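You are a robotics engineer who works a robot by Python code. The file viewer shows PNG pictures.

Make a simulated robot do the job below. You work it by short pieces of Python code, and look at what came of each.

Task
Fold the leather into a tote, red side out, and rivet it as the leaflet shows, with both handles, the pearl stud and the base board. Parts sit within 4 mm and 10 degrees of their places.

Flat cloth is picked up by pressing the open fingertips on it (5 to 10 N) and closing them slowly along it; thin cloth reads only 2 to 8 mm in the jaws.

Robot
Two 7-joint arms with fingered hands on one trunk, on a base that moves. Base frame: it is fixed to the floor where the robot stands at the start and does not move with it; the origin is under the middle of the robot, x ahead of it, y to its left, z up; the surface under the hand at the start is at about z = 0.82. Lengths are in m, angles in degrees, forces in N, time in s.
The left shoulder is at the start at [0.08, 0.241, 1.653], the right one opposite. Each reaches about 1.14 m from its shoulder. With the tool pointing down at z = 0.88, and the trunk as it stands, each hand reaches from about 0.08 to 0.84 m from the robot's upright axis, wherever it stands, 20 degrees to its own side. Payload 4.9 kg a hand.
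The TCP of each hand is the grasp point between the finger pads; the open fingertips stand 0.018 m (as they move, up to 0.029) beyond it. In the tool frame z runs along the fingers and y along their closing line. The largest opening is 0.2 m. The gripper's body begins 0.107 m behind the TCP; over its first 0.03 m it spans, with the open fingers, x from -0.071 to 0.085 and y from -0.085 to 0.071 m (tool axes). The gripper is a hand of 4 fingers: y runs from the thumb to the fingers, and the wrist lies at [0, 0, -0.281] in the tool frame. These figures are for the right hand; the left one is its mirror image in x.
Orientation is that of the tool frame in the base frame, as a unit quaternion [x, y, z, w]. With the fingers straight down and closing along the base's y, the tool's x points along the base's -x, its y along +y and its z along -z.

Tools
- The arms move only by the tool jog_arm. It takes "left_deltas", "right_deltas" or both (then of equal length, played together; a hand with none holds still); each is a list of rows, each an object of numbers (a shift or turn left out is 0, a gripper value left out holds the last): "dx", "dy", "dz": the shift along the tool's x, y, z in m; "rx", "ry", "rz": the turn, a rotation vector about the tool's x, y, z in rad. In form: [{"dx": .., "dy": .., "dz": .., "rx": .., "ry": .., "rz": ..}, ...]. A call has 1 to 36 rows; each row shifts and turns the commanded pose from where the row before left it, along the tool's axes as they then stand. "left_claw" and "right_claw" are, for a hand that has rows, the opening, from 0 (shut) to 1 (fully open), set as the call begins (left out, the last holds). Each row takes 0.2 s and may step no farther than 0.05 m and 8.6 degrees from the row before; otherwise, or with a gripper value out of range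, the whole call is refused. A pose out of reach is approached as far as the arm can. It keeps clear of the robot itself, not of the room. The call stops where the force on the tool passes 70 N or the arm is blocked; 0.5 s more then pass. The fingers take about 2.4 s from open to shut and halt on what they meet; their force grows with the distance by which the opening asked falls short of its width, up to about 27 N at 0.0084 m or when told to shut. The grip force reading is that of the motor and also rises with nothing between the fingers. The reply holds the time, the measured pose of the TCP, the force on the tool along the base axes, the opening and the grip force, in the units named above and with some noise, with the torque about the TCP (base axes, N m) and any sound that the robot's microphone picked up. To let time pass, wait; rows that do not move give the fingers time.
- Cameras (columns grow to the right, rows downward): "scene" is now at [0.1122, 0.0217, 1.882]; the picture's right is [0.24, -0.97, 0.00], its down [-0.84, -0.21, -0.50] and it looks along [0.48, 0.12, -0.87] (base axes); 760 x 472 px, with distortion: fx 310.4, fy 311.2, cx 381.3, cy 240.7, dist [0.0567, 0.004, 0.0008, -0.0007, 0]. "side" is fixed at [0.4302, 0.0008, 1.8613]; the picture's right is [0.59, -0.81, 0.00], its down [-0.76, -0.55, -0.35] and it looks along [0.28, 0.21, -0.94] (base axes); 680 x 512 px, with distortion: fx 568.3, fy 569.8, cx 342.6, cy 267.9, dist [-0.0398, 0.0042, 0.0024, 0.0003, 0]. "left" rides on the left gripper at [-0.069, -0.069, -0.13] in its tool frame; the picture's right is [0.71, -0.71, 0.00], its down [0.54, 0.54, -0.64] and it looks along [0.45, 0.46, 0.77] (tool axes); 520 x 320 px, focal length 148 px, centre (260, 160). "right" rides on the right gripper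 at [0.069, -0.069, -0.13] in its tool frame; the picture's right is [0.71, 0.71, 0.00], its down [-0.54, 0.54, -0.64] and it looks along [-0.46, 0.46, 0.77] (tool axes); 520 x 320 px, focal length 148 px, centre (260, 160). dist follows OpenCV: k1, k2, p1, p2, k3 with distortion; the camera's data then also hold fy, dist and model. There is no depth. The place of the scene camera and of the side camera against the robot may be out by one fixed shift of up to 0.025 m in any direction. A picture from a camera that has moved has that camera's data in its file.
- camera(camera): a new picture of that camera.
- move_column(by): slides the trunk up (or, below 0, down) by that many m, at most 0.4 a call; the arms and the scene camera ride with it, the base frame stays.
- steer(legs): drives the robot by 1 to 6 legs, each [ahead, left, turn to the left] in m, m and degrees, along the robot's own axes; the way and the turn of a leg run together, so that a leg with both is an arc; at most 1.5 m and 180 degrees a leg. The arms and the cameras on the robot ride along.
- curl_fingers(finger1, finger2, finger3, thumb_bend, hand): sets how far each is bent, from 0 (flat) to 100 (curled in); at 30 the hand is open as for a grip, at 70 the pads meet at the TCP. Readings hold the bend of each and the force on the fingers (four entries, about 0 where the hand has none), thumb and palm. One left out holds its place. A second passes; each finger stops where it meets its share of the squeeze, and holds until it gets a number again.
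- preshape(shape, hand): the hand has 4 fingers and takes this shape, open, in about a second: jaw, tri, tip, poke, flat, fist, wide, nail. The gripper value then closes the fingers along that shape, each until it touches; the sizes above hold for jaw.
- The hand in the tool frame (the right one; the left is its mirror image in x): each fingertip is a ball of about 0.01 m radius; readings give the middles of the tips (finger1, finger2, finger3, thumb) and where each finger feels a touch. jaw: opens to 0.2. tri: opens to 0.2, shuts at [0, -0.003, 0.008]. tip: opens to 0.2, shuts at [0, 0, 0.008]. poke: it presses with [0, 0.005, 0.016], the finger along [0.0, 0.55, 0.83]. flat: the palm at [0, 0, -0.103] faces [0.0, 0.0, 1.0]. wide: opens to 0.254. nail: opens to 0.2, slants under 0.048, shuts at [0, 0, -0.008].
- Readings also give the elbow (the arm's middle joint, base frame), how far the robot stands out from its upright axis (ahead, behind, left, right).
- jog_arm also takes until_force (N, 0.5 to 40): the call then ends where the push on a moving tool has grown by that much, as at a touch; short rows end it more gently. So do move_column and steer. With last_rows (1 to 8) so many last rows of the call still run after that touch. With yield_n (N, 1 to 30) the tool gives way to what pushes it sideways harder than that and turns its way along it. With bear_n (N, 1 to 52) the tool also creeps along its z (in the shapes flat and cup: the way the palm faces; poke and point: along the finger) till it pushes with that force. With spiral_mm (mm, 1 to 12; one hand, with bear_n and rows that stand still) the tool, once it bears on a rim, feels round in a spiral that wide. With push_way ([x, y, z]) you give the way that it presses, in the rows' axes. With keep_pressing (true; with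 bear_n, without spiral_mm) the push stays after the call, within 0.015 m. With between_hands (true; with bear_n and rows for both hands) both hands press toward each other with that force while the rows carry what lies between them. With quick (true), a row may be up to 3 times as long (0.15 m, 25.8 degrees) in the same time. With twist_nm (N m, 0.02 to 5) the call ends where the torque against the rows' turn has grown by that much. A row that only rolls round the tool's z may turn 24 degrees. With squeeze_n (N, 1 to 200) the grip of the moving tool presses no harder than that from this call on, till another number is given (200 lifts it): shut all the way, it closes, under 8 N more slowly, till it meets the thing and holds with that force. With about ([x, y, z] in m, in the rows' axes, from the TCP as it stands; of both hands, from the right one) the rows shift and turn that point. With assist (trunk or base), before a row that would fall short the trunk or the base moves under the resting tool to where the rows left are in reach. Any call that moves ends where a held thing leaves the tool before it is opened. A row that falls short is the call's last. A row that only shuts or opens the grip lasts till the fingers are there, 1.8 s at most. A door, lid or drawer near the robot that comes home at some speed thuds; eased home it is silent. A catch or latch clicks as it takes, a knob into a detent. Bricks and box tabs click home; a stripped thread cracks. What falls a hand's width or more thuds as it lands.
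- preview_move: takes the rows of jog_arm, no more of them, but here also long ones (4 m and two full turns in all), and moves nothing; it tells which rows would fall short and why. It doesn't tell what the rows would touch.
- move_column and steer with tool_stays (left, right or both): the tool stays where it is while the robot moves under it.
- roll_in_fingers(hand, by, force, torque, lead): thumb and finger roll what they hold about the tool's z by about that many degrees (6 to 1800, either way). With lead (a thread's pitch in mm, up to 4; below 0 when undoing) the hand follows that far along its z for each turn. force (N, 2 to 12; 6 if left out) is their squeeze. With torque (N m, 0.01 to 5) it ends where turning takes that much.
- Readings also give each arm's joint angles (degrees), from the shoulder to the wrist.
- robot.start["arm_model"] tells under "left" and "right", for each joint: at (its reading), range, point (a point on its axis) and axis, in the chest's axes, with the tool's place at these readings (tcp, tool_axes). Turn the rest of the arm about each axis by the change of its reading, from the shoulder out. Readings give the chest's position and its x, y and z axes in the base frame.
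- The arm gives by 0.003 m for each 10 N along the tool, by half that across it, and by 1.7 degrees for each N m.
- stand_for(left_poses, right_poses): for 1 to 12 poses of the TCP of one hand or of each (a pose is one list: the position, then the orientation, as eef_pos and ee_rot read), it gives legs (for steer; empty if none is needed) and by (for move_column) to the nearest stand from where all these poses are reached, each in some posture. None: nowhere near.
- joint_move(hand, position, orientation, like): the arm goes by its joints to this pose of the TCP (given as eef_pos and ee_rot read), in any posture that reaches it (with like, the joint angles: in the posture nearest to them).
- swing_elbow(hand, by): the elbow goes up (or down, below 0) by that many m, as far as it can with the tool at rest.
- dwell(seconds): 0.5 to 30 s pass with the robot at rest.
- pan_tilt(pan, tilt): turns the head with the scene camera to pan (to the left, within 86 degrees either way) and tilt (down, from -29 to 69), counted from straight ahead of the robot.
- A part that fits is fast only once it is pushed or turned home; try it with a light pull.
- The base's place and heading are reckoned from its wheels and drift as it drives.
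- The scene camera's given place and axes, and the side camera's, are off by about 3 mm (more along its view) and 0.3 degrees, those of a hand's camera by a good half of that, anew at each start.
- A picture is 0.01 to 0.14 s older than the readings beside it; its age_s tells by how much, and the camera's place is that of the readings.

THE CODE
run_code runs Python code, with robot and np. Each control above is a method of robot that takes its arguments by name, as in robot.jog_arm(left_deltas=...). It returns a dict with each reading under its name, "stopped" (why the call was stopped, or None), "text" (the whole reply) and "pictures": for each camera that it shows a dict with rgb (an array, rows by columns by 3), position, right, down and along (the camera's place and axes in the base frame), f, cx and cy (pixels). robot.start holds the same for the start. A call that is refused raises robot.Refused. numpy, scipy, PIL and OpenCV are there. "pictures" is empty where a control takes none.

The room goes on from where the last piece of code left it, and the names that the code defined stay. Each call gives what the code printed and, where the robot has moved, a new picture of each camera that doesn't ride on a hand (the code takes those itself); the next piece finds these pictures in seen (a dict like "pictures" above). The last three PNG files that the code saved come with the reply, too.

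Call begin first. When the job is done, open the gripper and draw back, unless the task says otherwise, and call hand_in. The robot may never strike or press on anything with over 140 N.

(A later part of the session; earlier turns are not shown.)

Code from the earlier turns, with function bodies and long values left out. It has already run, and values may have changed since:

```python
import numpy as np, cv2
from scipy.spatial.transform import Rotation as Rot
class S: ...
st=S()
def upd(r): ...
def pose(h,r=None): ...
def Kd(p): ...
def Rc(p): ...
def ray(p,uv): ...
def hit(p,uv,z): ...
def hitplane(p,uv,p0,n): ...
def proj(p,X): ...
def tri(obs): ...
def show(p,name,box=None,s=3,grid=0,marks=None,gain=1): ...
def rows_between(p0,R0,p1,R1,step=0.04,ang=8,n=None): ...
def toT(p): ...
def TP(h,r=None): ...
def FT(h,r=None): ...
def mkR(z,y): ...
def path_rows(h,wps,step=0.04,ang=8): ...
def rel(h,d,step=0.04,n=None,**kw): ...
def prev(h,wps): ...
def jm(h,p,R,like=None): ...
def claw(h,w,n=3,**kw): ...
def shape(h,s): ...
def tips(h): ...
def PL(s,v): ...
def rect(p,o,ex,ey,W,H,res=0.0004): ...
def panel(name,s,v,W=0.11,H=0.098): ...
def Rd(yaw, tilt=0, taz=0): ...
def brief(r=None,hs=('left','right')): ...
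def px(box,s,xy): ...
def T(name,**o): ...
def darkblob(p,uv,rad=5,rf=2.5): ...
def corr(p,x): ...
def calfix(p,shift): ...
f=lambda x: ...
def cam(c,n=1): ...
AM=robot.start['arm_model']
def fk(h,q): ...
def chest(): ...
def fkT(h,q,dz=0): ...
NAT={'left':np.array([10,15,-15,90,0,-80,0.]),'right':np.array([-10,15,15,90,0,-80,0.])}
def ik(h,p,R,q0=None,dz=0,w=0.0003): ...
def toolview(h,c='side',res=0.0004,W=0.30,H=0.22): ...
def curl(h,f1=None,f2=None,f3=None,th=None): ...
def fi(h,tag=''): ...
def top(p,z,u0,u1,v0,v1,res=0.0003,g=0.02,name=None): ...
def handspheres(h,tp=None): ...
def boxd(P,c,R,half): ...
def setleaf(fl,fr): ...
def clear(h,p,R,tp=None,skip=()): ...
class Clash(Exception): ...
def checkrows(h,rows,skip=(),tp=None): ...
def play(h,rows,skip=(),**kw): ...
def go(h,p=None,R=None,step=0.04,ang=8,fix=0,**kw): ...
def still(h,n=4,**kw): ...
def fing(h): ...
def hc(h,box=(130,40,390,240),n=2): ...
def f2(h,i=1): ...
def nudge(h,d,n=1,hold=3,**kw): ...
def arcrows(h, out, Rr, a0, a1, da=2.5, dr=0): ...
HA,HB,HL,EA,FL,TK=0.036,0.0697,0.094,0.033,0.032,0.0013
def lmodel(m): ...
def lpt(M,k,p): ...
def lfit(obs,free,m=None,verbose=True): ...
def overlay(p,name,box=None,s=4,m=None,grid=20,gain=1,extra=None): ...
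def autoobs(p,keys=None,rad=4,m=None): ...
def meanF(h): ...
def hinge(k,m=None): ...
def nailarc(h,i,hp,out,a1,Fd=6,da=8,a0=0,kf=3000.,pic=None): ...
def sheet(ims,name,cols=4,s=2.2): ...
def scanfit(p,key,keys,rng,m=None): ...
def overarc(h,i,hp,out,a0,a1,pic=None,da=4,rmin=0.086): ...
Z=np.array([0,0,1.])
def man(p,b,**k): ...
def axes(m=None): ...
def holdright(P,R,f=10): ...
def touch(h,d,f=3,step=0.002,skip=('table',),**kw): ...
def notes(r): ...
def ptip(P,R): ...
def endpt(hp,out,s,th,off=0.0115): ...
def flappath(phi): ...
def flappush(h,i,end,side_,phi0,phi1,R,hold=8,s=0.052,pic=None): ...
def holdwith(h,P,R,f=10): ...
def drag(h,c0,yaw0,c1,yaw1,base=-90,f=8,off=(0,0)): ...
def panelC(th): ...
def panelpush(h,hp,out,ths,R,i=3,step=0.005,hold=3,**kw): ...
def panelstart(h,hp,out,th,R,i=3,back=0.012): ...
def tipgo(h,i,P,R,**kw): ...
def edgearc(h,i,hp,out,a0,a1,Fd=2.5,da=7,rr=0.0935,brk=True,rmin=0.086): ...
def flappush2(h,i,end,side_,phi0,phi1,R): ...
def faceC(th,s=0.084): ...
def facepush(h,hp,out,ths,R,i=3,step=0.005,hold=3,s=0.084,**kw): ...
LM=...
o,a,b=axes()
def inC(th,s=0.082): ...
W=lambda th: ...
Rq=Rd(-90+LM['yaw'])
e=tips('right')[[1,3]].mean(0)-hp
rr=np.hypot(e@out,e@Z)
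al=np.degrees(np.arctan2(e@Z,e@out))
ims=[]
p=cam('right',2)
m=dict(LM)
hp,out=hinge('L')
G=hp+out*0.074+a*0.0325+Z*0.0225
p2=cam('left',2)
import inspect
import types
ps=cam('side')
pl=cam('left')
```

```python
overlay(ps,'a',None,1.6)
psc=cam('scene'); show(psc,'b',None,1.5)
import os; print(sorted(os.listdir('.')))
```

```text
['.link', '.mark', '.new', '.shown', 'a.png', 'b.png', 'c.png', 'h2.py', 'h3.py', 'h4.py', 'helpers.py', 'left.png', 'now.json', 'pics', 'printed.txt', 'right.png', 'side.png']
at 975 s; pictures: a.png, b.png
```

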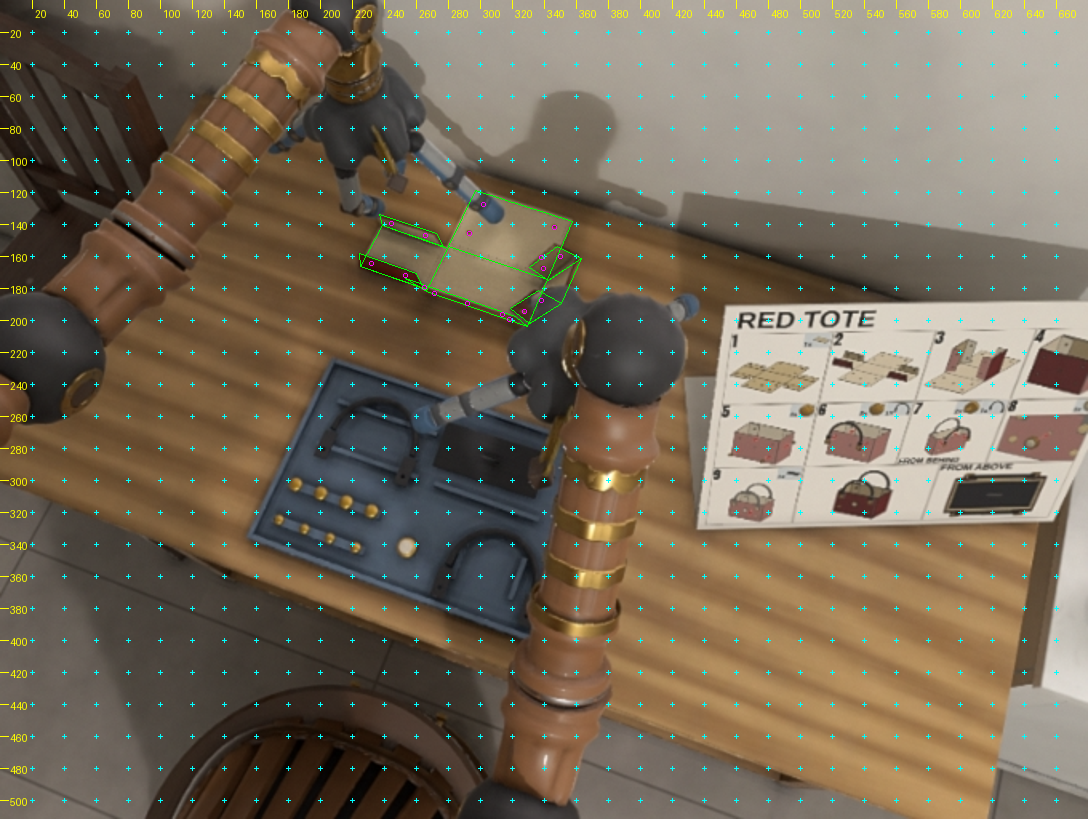

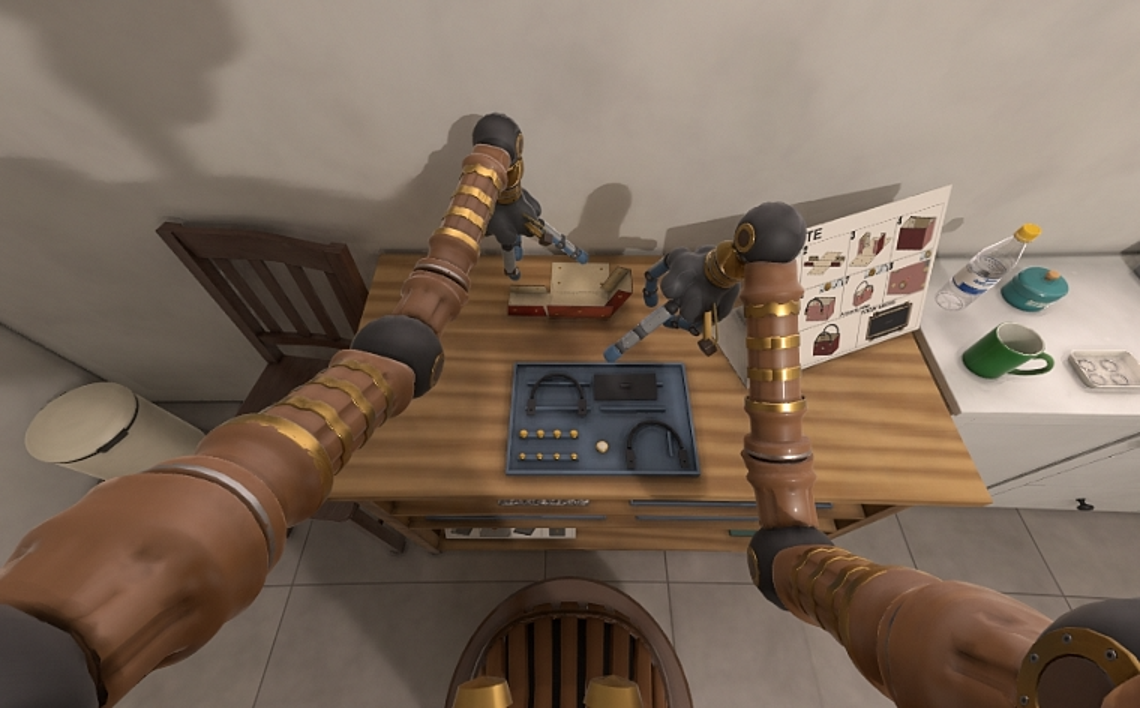

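```python
h='left'
print(hp,out,G); brief(hs=h)
go(h,G+Z*0.03,Rq,step=0.02); go(h,G+Z*0.008,Rq,fix=2,step=0.02)
i0=hc(h)
claw(h,0,n=10,squeeze_n=2); brief(hs=h); fing(h)
i1=hc(h)
sheet([i0,i1],'a',2,2.5)
```

```text
[0.9337 0.2144 0.8223] [0.0183 0.9998 0.    ] [0.9676 0.2878 0.8448]
t=974.8 stopped=None
 left p=[0.9688 0.2871 0.9248] z=[ 0.005  0.004 -1.   ] y=[ 1.    -0.014  0.005] F=[ 0.2 -0.7 -0.2] w=0.0308 gf=0.2 ff=[0.1, 0.0, 0.0, 0.0, 0.0, 0.0] J=[  -3   46  -14   55   10 -100   13]
t=981.4 stopped=None
 left p=[0.9666 0.2874 0.853 ] z=[ 0.    -0.007 -1.   ] y=[ 1.    -0.024  0.   ] F=[ 0.3 -0.2  0.4] w=0.0001 gf=1.8 ff=[0.0, 1.6, 0.1, 0.1, 1.4, 0.1] J=[ -4  46 -14  45  10 -90  12]
  ff [0.0, 1.6, 0.1, 0.1, 1.4, 0.1] w 0.0001 gf 1.8 meanF [-0.  -0.1  0. ] p [0.9666 0.2874 0.853 ] tips [[0.975, 0.2868, 0.8445], [0.9567, 0.2879, 0.8455]] touch [None, [0.9673, 0.2877, 0.8442], None, [0.9648, 0.2879, 0.8461]]
at 981 s; pictures: scene, side, a.png
```

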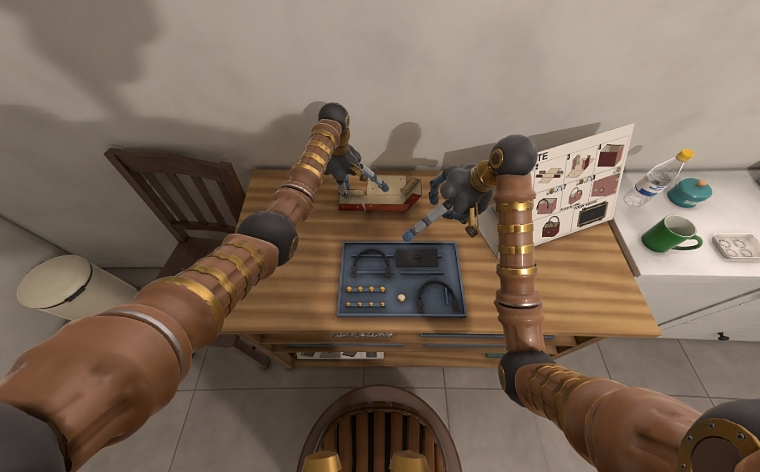

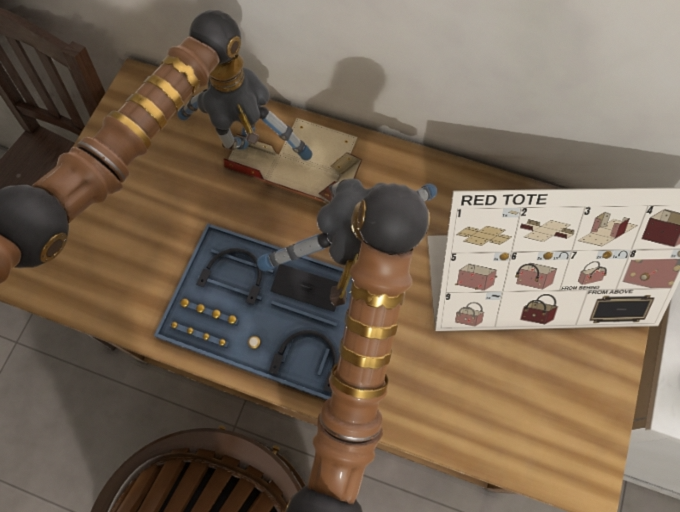

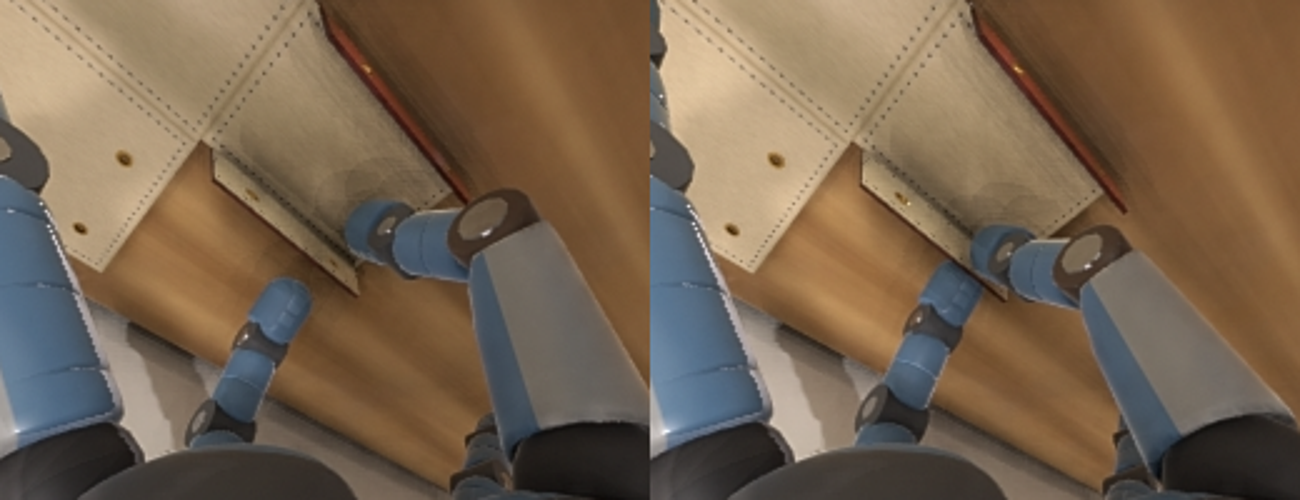

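```python
h='left'
tp=tips(h)[[1,3]].mean(0); e=tp-hp; rr=np.hypot(e@out,e@Z); al=np.degrees(np.arctan2(e@Z,e@out)); print(rr,al)
p0,R0=TP(h); offt=R0.inv().apply(tp-p0); ea=e-(e@out)*out-(e@Z)*Z
def wpL(th):
    t=np.clip((th-15)/45,0,1)*20
    R=Rot.from_rotvec(np.cross([0,0,-1],-out)*np.radians(t))*R0
    P=hp+ea+rr*(out*np.cos(np.radians(al+th))+Z*np.sin(np.radians(al+th)))
    return P-R.apply(offt),R
for th in (0,30,60,90,110):
    p,R=wpL(th); print(th,p,(p+R.apply(np.array(st.r[h+'_fingertips'])))[[0,2]].round(3).tolist(),clear(h,p,R))
play(h,path_rows(h,[wpL(t) for t in np.arange(2.5,91,2.5)])+[dict(dx=0)]*3); fing(h)
i0=hc(h); s0=cam('side')
play(h,path_rows(h,[wpL(t) for t in np.arange(92.5,110.1,2.5)])+[dict(dx=0)]*3); fing(h)
i1=hc(h); s1=cam('side')
sheet([i0,i1],'a',2,2.5); sheet([s0['rgb'][90:230,200:400],s1['rgb'][90:230,200:400]],'b',2,3.5)
```

```text
0.07698512472184946 17.18745140611629
0 [0.9666 0.2874 0.853 ] [[0.963, 0.151, 0.86], [0.969, 0.424, 0.858]] {'wall': 0.05742864221820532, 'table': 0.014004014327606598, 'tray': 0.15108854079595802, 'chairback': 0.21531550196386257, 'cabinet': 0.760368388345933, 'leaflet': 0.3482594831568068, 'leafbase': 0.2820252614347369, 'trayin': 0.17313655608269551, 'other': 0.1736459342838422}
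30 [0.9662 0.2671 0.8867] [[0.963, 0.132, 0.91], [0.969, 0.404, 0.876]] {'wall': 0.057566609684806425, 'table': 0.045459938242673394, 'tray': 0.165290051579973, 'chairback': 0.23593135497873607, 'cabinet': 0.741817470846614, 'leaflet': 0.33085455930402574, 'leafbase': 0.2744053268750021, 'trayin': 0.18432470514328336, 'other': 0.16923552538247488}
60 [0.9656 0.2336 0.9048] [[0.962, 0.108, 0.958], [0.968, 0.364, 0.863]] {'wall': 0.05772438045566486, 'table': 0.03241797965419805, 'tray': 0.17158300415167088, 'chairback': 0.2742312340660004, 'cabinet': 0.717291140453513, 'leaflet': 0.2919866153764225, 'leafbase': 0.2709363688228301, 'trayin': 0.19118655972277027, 'other': 0.16932508436377028}
90 [0.9649 0.1938 0.9033] [[0.962, 0.068, 0.957], [0.968, 0.324, 0.861]] {'wall': 0.05845401000032435, 'table': 0.030896930259985002, 'tray': 0.17027328333535258, 'chairback': 0.3140459430890738, 'cabinet': 0.6774764314304397, 'leaflet': 0.25896161007848356, 'leafbase': 0.23678849204905933, 'trayin': 0.18983729032970081, 'other': 0.1364533297194583}
110 [0.9645 0.1701 0.8911] [[0.961, 0.044, 0.944], [0.967, 0.3, 0.849]] {'wall': 0.05888976962374626, 'table': 0.01868086994808741, 'tray': 0.16502627009894935, 'chairback': 0.3378246438524007, 'cabinet': 0.6536977306671129, 'leaflet': 0.24469341403027717, 'leafbase': 0.2110335416507573, 'trayin': 0.18363706719009412, 'other': 0.11616990161663172}
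  ff [0.2, 1.7, 0.1, 0.1, 1.5, 0.0] w 0.0001 gf 1.7 meanF [-0.2  0.4 -0.6] p [0.9666 0.1944 0.9029] tips [[0.9749, 0.191, 0.8951], [0.9566, 0.1923, 0.8957]] touch [None, [0.9677, 0.1917, 0.8954], None, [0.9657, 0.1916, 0.8955]]
  ff [0.0, 1.9, 0.0, 0.0, 5.1, 0.0] w 0.0018 gf 2.4 meanF [-0.7 -0.6  4. ] p [0.9636 0.1681 0.8923] tips [[0.9737, 0.165, 0.8854], [0.9547, 0.1659, 0.8863]] touch [None, [0.9645, 0.1658, 0.885], None, [0.9307, 0.1852, 0.9128]]
at 992 s; pictures: scene, side, a.png, b.png
```

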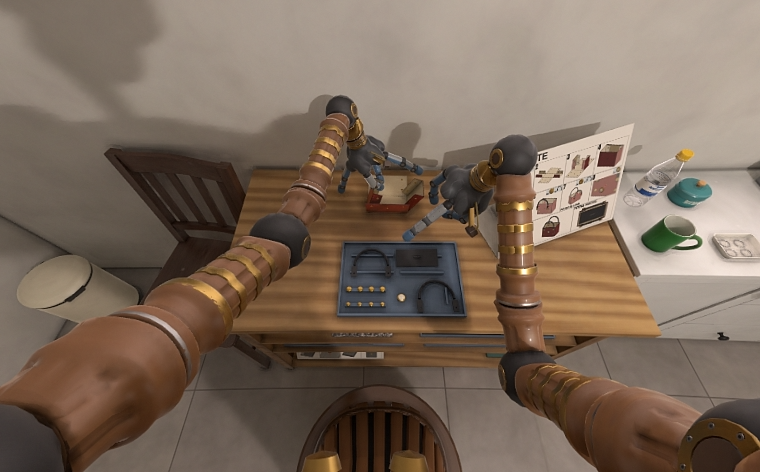

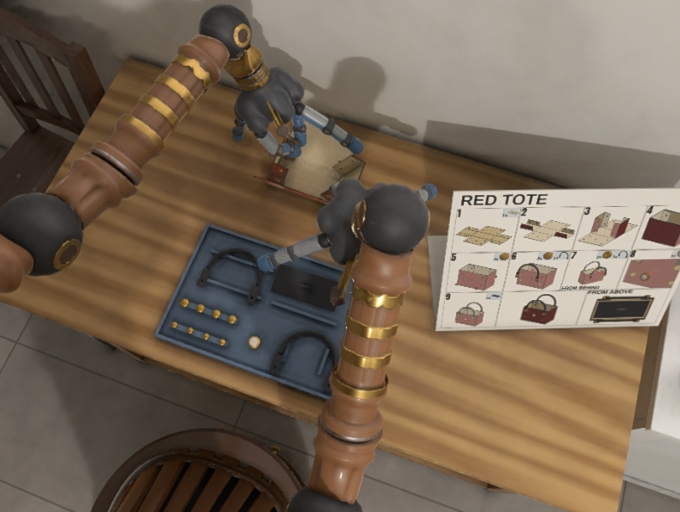

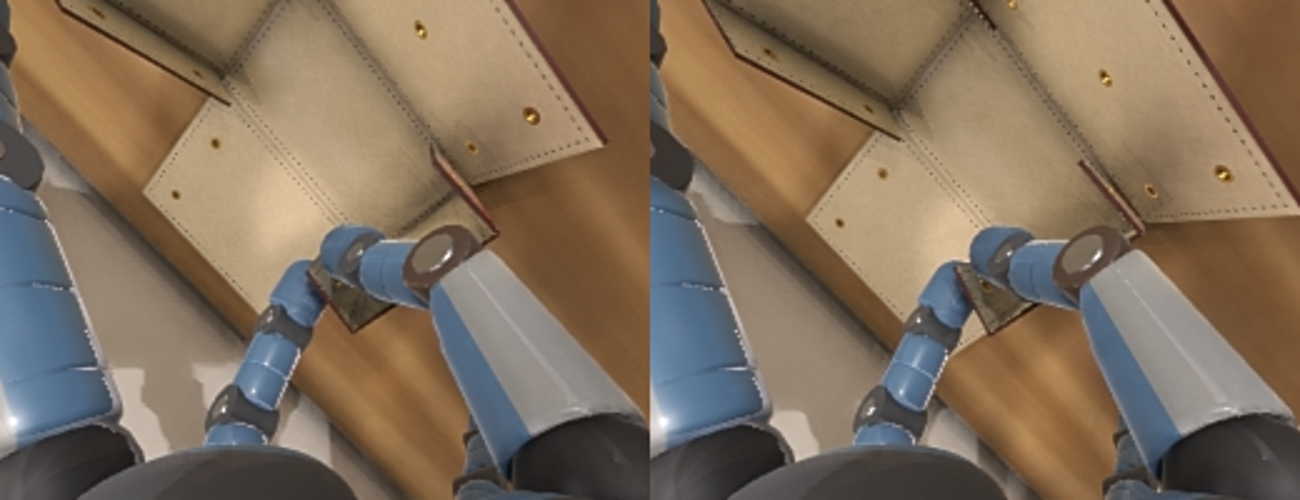

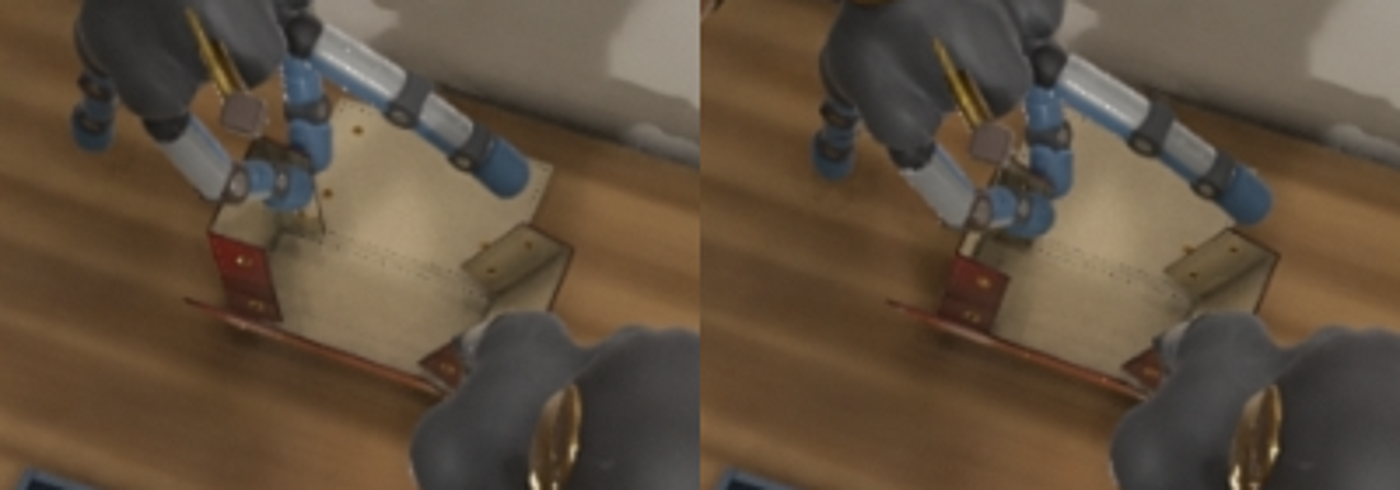

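```python
h='left'
play(h,path_rows(h,[wpL(106)],step=0.002)+[dict(dx=0)]*3); fing(h)
upd(robot.dwell(seconds=20))
play(h,path_rows(h,[wpL(t) for t in np.arange(103,84,-3)])+[dict(dx=0)]*3); fing(h)
claw(h,0.022,n=6); fing(h)
i0=hc(h)
rel(h,(0,0,0.06),step=0.015)
go(h,(0.92,0.2,1.0),Rd(-90))
pl=cam('left',2); ps=cam('side',2)
LM['L']=65
overlay(pl,'a',(60,0,420,220),3.5); overlay(ps,'b',(200,90,400,230),5)
```

```text
ff [0.1, 1.9, 0.0, 0.0, 2.9, 0.0] w 0.002 gf 2.0 meanF [ 0.3 -0.8  2.1] p [0.9638 0.1751 0.8948] tips [[0.9735, 0.1708, 0.8884], [0.9533, 0.1727, 0.8879]] touch [None, [0.9643, 0.1725, 0.8881], None, [0.9631, 0.1726, 0.8869]]
  ff [0.0, 1.7, 0.1, 0.1, 1.6, 0.0] w 0.0016 gf 1.4 meanF [ 0.2 -0.4 -0.2] p [0.967  0.2009 0.9041] tips [[0.9761, 0.1981, 0.8972], [0.9572, 0.1987, 0.8973]] touch [None, [0.9682, 0.1983, 0.8967], None, [0.9659, 0.1989, 0.8974]]
  ff [0.0, 0.0, 0.0, 0.0, 0.0, 0.0] w 0.0201 gf 0.0 meanF [-0.1  0.  -0. ] p [0.967  0.2009 0.9042] tips [[0.9884, 0.1971, 0.896], [0.9452, 0.1987, 0.8966]] touch []
at 1020 s; pictures: scene, side, a.png, b.png
```

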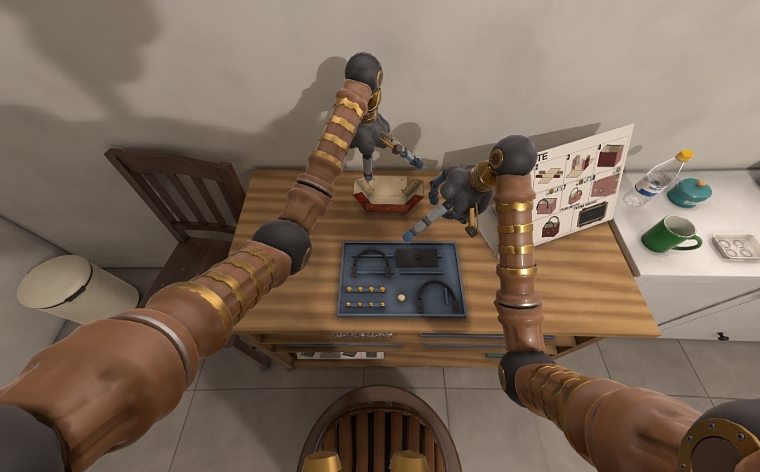

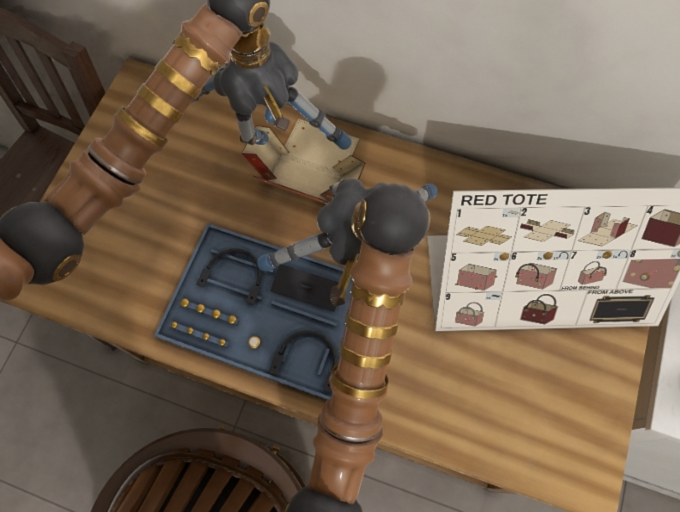

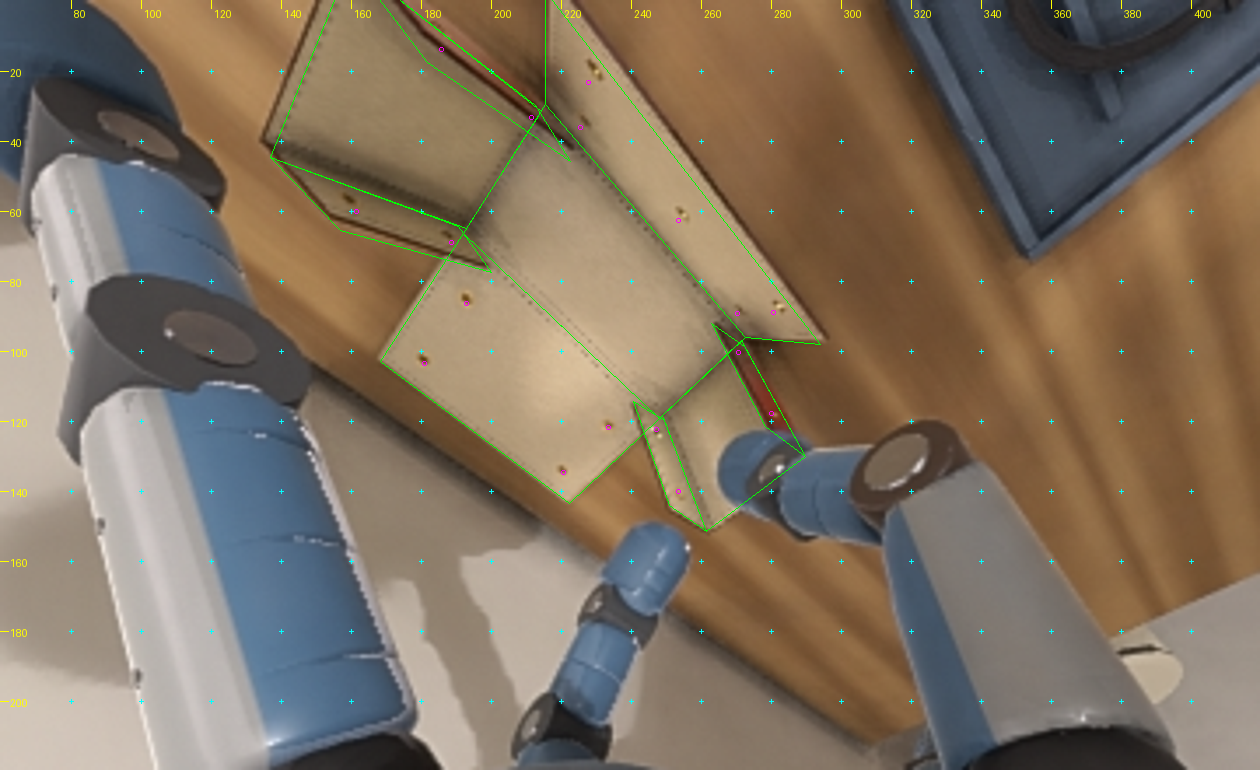

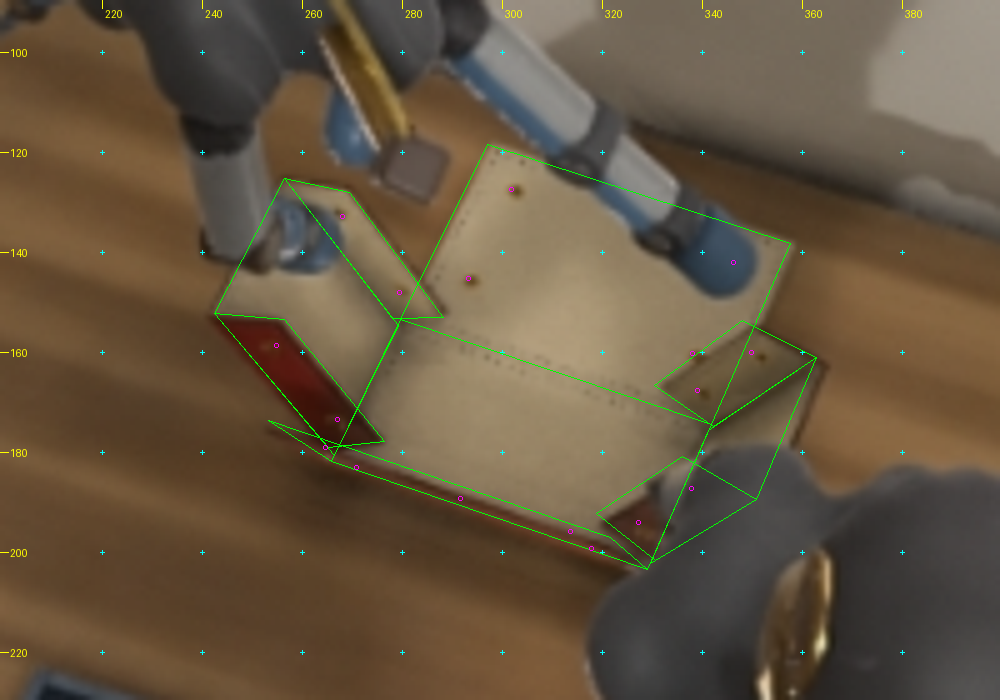

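```python
print(AM['left']['range'],AM['right']['range'],NAT); print(chest())
ob=autoobs(pl,['B_LL','B_LR','B_UL','B_UR','F_C','F_UL','F_UR','F_LL','RB_U'],5)+autoobs(ps,['B_LL','B_UL','RB_U','RB_L','LB_U'],3)
print([(k,np.round(b,1)) for _,k,b in ob])
LM=lfit(ob,['u','v','yaw','F','R','L'])
def Rhold(az,tilt):
    # tool comes from azimuth az (deg, from +u toward +v), pitched down by tilt; thumb on top
    m=np.array([np.cos(np.radians(az)),np.sin(np.radians(az)),0]); z=-m*np.cos(np.radians(tilt))-Z*np.sin(np.radians(tilt))
    return mkR(z,-Z)
for dz in (0,0.08,0.15):
    print('dz',dz)
    for az in (90,110,130):
        for u in (0.82,0.92):
            q,e,ea_=ik('left',np.array([u,0.26,0.895]),Rhold(az,30),dz=dz); print(' L',az,u,q.round(0),round(e,4),round(ea_,1))
    for P in [(0.557,0.25,0.845),(0.557,0.158,0.845),(0.82,0.18,0.9),(0.92,0.18,0.9)]:
        q,e,ea_=ik('right',np.array(P),Rd(-90),dz=dz); print(' R',P,q.round(0),round(e,4),round(ea_,1))
```

```text
[[-107.0, 107.0], [-66.0, 124.0], [-147.0, 147.0], [2.0, 147.0], [-164.0, 164.0], [-115.0, 115.0], [-172.0, 172.0]] [[-107.0, 107.0], [-66.0, 124.0], [-147.0, 147.0], [2.0, 147.0], [-164.0, 164.0], [-115.0, 115.0], [-172.0, 172.0]] {'left': array([ 10.,  15., -15.,  90.,   0., -80.,   0.]), 'right': array([-10.,  15.,  15.,  90.,   0., -80.,   0.])}
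(array([0.1376, 0.1663, 1.4578]), Rotation.from_matrix(array([[ 1.    , -0.0059,  0.0046],
                            [ 0.0059,  1.    , -0.0006],
                            [-0.0046,  0.0006,  1.    ]])))
[('B_LL', array([233.5, 120.9])), ('B_LR', array([192.8,  84.8])), ('B_UL', array([220.1, 133.7])), ('B_UR', array([180.5, 102.2])), ('F_C', array([254.4,  60.4])), ('F_UR', array([229.3,  19.3])), ('B_LL', array([293.8, 145.9])), ('B_UL', array([302.8, 127.9]))]
{'u': 0.931, 'v': 0.1435, 'yaw': -1.4, 'F': 67.3, 'R': 62.0, 'L': 65.0} err [0.5 0.2 0.1 0.1 0.1 0.1 0.2 0.4]
dz 0
 L 90 0.82 [ 13.  22.  -7.  71.  63. -98.  89.] 0.0 0.0
 L 90 0.92 [  9.  39.  -4.  43.  62. -91.  80.] 0.0 0.0
 L 110 0.82 [ 16.  10.  -8.  87.  60. -83. 103.] 0.0 0.0
 L 110 0.92 [ 12.  24.  -8.  68.  62. -78.  99.] 0.0 0.0
 L 130 0.82 [ 15.  -0. -10.  99.  51. -66. 117.] 0.0 0.0
 L 130 0.92 [ 13.  13. -11.  84.  53. -62. 117.] 0.0 0.0
 R (0.557, 0.25, 0.845) [ -35.    4.   -9.  107.    1. -111.   44.] 0.0 0.0
 R (0.557, 0.158, 0.845) [ -29.   -3.   -5.  115.   -0. -112.   34.] 0.0 0.0
 R (0.82, 0.18, 0.9) [ -25.   29.    4.   80.   -2. -109.   21.] 0.0 0.0
 R (0.92, 0.18, 0.9) [-23.  43.   7.  55.  -5. -99.  17.] 0.0 0.0
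dz 0.08
 L 90 0.82 [ 12.  24.  -6.  57.  62. -92.  78.] 0.0 0.0
 L 90 0.92 [  8.  50.  -2.  11.  62. -80.  61.] 0.0035 1.4
 L 110 0.82 [ 15.  11.  -8.  75.  62. -77.  93.] 0.0 0.0
 L 110 0.92 [ 11.  26.  -7.  53.  65. -72.  87.] 0.0 0.0
 L 130 0.82 [ 15.   0. -10.  88.  56. -59. 107.] 0.0 0.0
 L 130 0.92 [ 12.  14. -11.  71.  59. -55. 106.] 0.0 0.0
 R (0.557, 0.25, 0.845) [ -35.    2.   -9.   98.    0. -100.   44.] 0.0 0.0
 R (0.557, 0.158, 0.845) [ -29.   -5.   -5.  106.   -1. -101.   34.] 0.0 0.0
 R (0.82, 0.18, 0.9) [-25.  28.   5.  71.  -2. -99.  21.] 0.0 0.0
 R (0.92, 0.18, 0.9) [-23.  44.   8.  43.  -6. -87.  18.] 0.0 0.0
dz 0.15
 L 90 0.82 [ 11.  29.  -5.  37.  62. -85.  66.] 0.0 0.0
 L 90 0.92 [  7.  46.  -6.  11.  65. -72.  58.] 0.0188 7.1
 L 110 0.82 [ 14.  14.  -8.  62.  65. -72.  83.] 0.0 0.0
 L 110 0.92 [  8.  33.  -4.  30.  69. -66.  72.] 0.0 0.0
 L 130 0.82 [ 14.   2. -10.  76.  62. -53.  97.] 0.0 0.0
 L 130 0.92 [ 10.  17. -10.  57.  67. -49.  94.] 0.0 0.0
 R (0.557, 0.25, 0.845) [-35.   2.  -9.  88.   0. -91.  44.] 0.0 0.0
 R (0.557, 0.158, 0.845) [-28.  -5.  -5.  96.  -1. -91.  34.] 0.0 0.0
 R (0.82, 0.18, 0.9) [-26.  28.   5.  61.  -3. -89.  21.] 0.0 0.0
 R (0.92, 0.18, 0.9) [-21.  53.  11.  16.  -9. -68.  18.] 0.0001 0.0
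at 1020 s; pictures: none, as the robot has not moved
```

```python
PARK_R=(np.array([0.56,-0.17,1.06]),Rd(-45,30,20))
print(clear('right',*PARK_R),ik('right',*PARK_R))
go('right',(0.68,-0.04,1.06),Rd(-45,30,20)); go('right',*PARK_R)
h='left'
o,a,b=axes(); hpF,outF=hinge('F')
def Fpose(th,s=0.083,o=None,yaw=None):
    o_,a,b=axes(dict(LM,yaw=LM['yaw'] if yaw is None else yaw)); o_=o_ if o is None else np.array(o)
    d=-a*np.cos(np.radians(th))+Z*np.sin(np.radians(th)); n=a*np.sin(np.radians(th))+Z*np.cos(np.radians(th))
    R=mkR(-d,n); return o_-HA*a+d*s-R.apply([0,0,0.008]),R,d
p,R,d=Fpose(LM['F']); print(p,ik(h,p,R))
claw(h,0.03,n=3)
go(h,p+d*0.06,R); go(h,p+d*0.028,R,fix=1)
pl=cam('left',2); overlay(pl,'a',(100,0,420,220),3.5,extra=tips(h)[[1,3]]); brief(hs=h)
```

```text
{'wall': 0.43483810176673027, 'table': 0.21199635631076652, 'tray': 0.20367300449472586, 'chairback': 0.8310730400951831, 'cabinet': 0.33511337272801617, 'leaflet': 0.20061719348325535, 'leafbase': 0.2616943641190074, 'trayin': 0.19919190864177422, 'other': 0.34344568954118754} (array([ -39.6004,  -16.1697,   68.3028,  145.    ,   43.0862, -113.    ,  -45.2982]), np.float64(0.018011521655007526), np.float64(5.887573835196769))
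  >>right hand out of reach, approached as far as the arm can: row 3 (row 3: joint 4, 6 at its end (1 is at the shoulder); short by 0.025 m and 0.0 degrees)
[0.8598 0.1453 0.9062] (array([ -6.4408,  22.8012, -25.9275,  89.9821,  -1.5347, -90.7508,  30.2852]), np.float64(2.0725857687678276e-06), np.float64(0.0008494015996516838))
t=1026.4 stopped=None
 left p=[0.849  0.1468 0.9326] z=[ 0.395 -0.014 -0.919] y=[ 0.919 -0.02   0.395] F=[-0.6  0.9 -0.4] w=0.0279 gf=0.1 ff=[0.1, 0.0, 0.0, 0.0, 0.0, 0.0] J=[ -9  22 -23  95  -3 -95  30]
at 1026 s; pictures: scene, side, a.png
```

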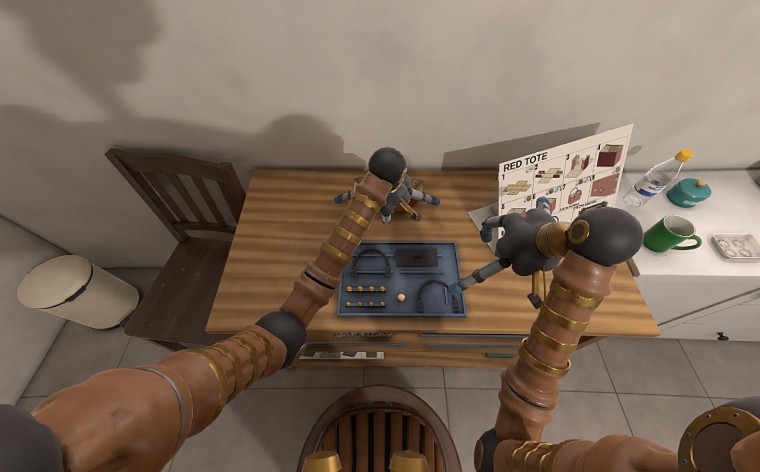

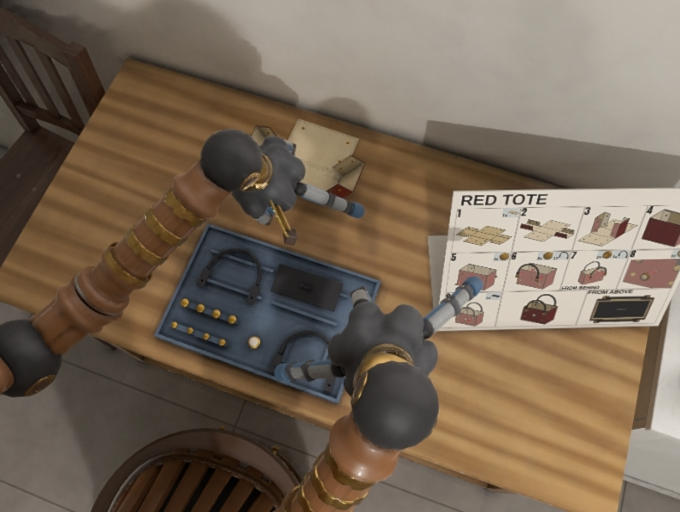

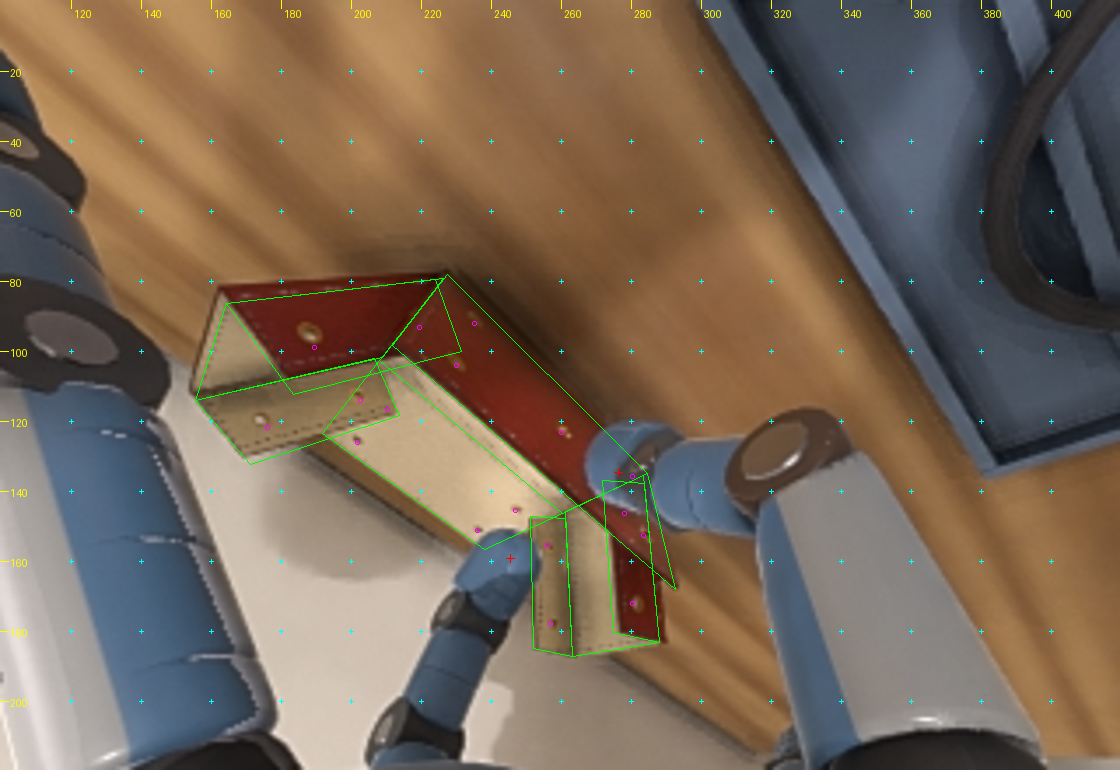

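```python
h='left'; LM['R']=59
p,R,d=Fpose(LM['F'],0.081); go(h,p,R,step=0.01,fix=1)
claw(h,0,n=9,squeeze_n=6); fing(h)
play(h,path_rows(h,[Fpose(t,0.081)[:2] for t in np.linspace(LM['F'],88,8)[1:]])+[dict(dx=0)]*3); fing(h)
i0=hc(h)
o0,_,_=axes(); y0=LM['yaw']; o1=np.array([0.88,0.127,o0[2]]); y1=90
wps=[]
for f in np.linspace(0,1,31)[1:]:
    p,R,d=Fpose(88,0.081,o0+(o1-o0)*f,y0+(y1-y0)*f); wps.append((p,R))
print(ik(h,*wps[-1],q0=st.r['left_joint angles']))
play(h,path_rows(h,wps)+[dict(dx=0)]*3); fing(h); brief(hs=h)
LM.update(u=0.88,v=0.127,yaw=90,F=88)
pl=cam('left',2); overlay(pl,'a',(100,0,420,220),3.5); ps=cam('side',2); overlay(ps,'b',(190,90,400,250),5)
```

```text
ff [0.0, 4.7, 0.0, 0.1, 4.9, 0.0] w 0.0001 gf 5.9 meanF [ 0.  -0.   0.1] p [0.8608 0.1442 0.9057] tips [[0.8718, 0.1434, 0.9017], [0.8559, 0.1442, 0.8947]] touch [None, [0.865, 0.1439, 0.8985], None, [0.8619, 0.1448, 0.8978]]
  ff [0.5, 5.5, 0.5, 0.0, 5.4, 0.0] w 0.0001 gf 6.5 meanF [-0.6 -0.4  1.4] p [0.8916 0.1443 0.9108] tips [[0.9005, 0.1436, 0.9033], [0.8831, 0.1444, 0.9021]] touch [[0.8973, 0.0274, 0.9032], [0.8928, 0.1447, 0.9029], [0.903, 0.2583, 0.9048], [0.889, 0.1442, 0.9034]]
(array([ -16.9485,   43.8374,  -19.352 ,   57.8421,   11.8435, -100.7299,  122.8643]), np.float64(1.039935587718602e-06), np.float64(0.0004117775333564758))
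  ff [0.2, 6.2, 0.1, 0.0, 5.7, 0.1] w 0.0001 gf 6.2 meanF [ 0.8 -0.3 -0.2] p [0.8797 0.0891 0.9121] tips [[0.879, 0.0978, 0.9032], [0.8799, 0.0794, 0.9038]] touch [None, [0.8789, 0.0912, 0.9022], None, [0.8802, 0.0872, 0.9063]]
t=1039.9 stopped=None
 left p=[0.8797 0.0891 0.9121] z=[-0.004  0.031 -1.   ] y=[-0.006  1.     0.031] F=[ 0.6  0.7 -0.7] w=0.0001 gf=6.2 ff=[0.2, 6.2, 0.1, 0.0, 5.7, 0.1] J=[ -26   42    0   59   -2 -102  116]
at 1040 s; pictures: scene, side, a.png, b.png
```

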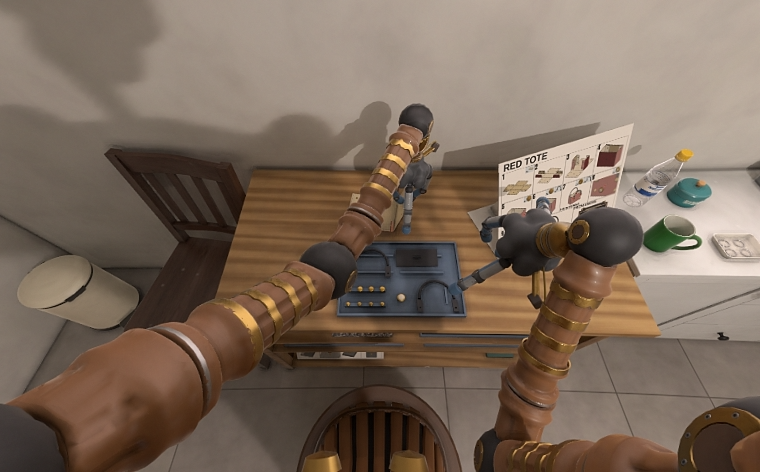

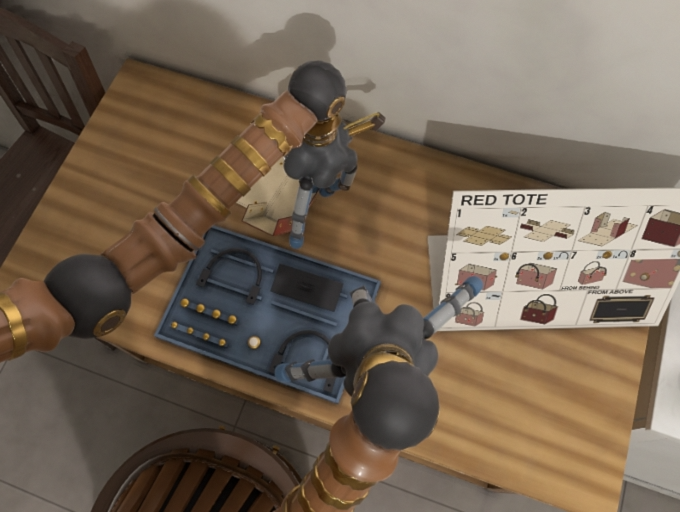

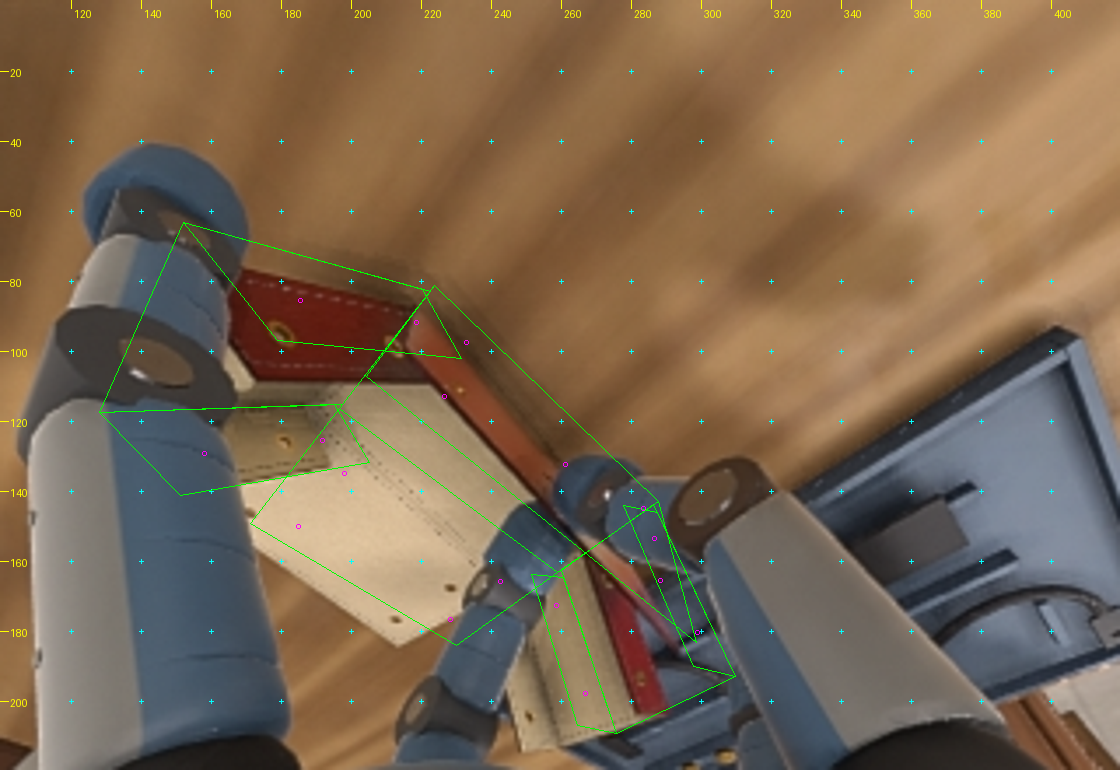

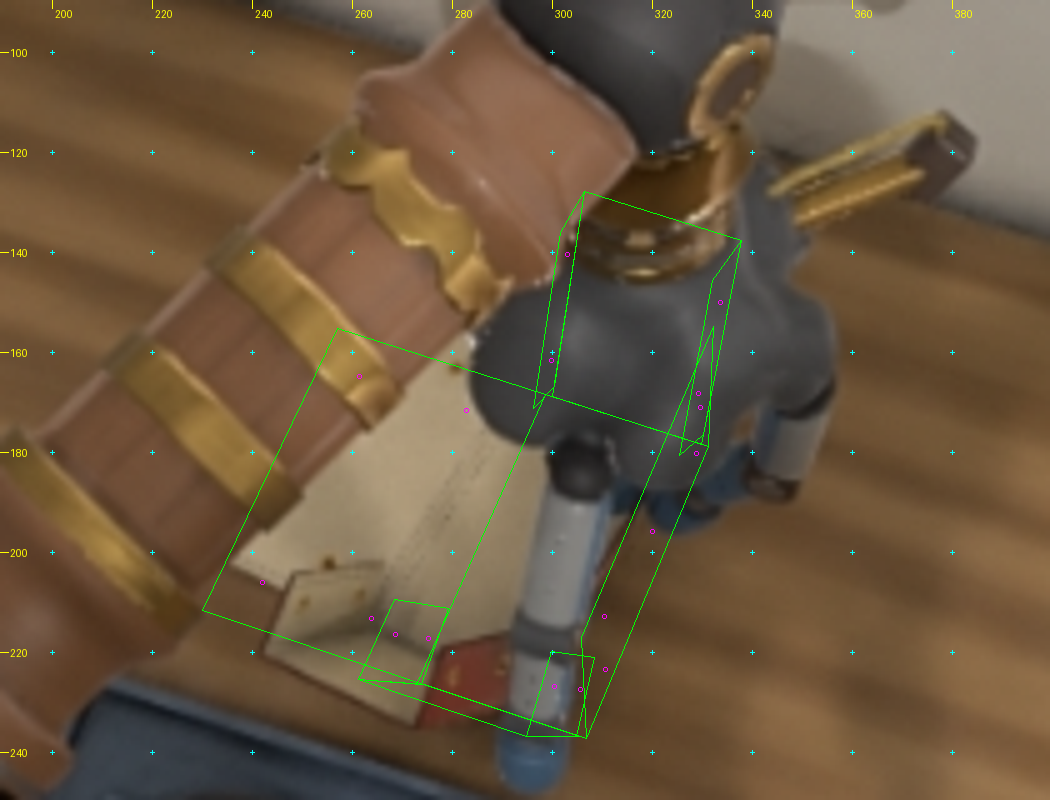

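```python
show(pl,'a',(140,60,340,220),6,grid=20); show(ps,'b',(220,140,330,250),8,grid=20)
```

```text
at 1040 s; pictures: a.png, b.png
```

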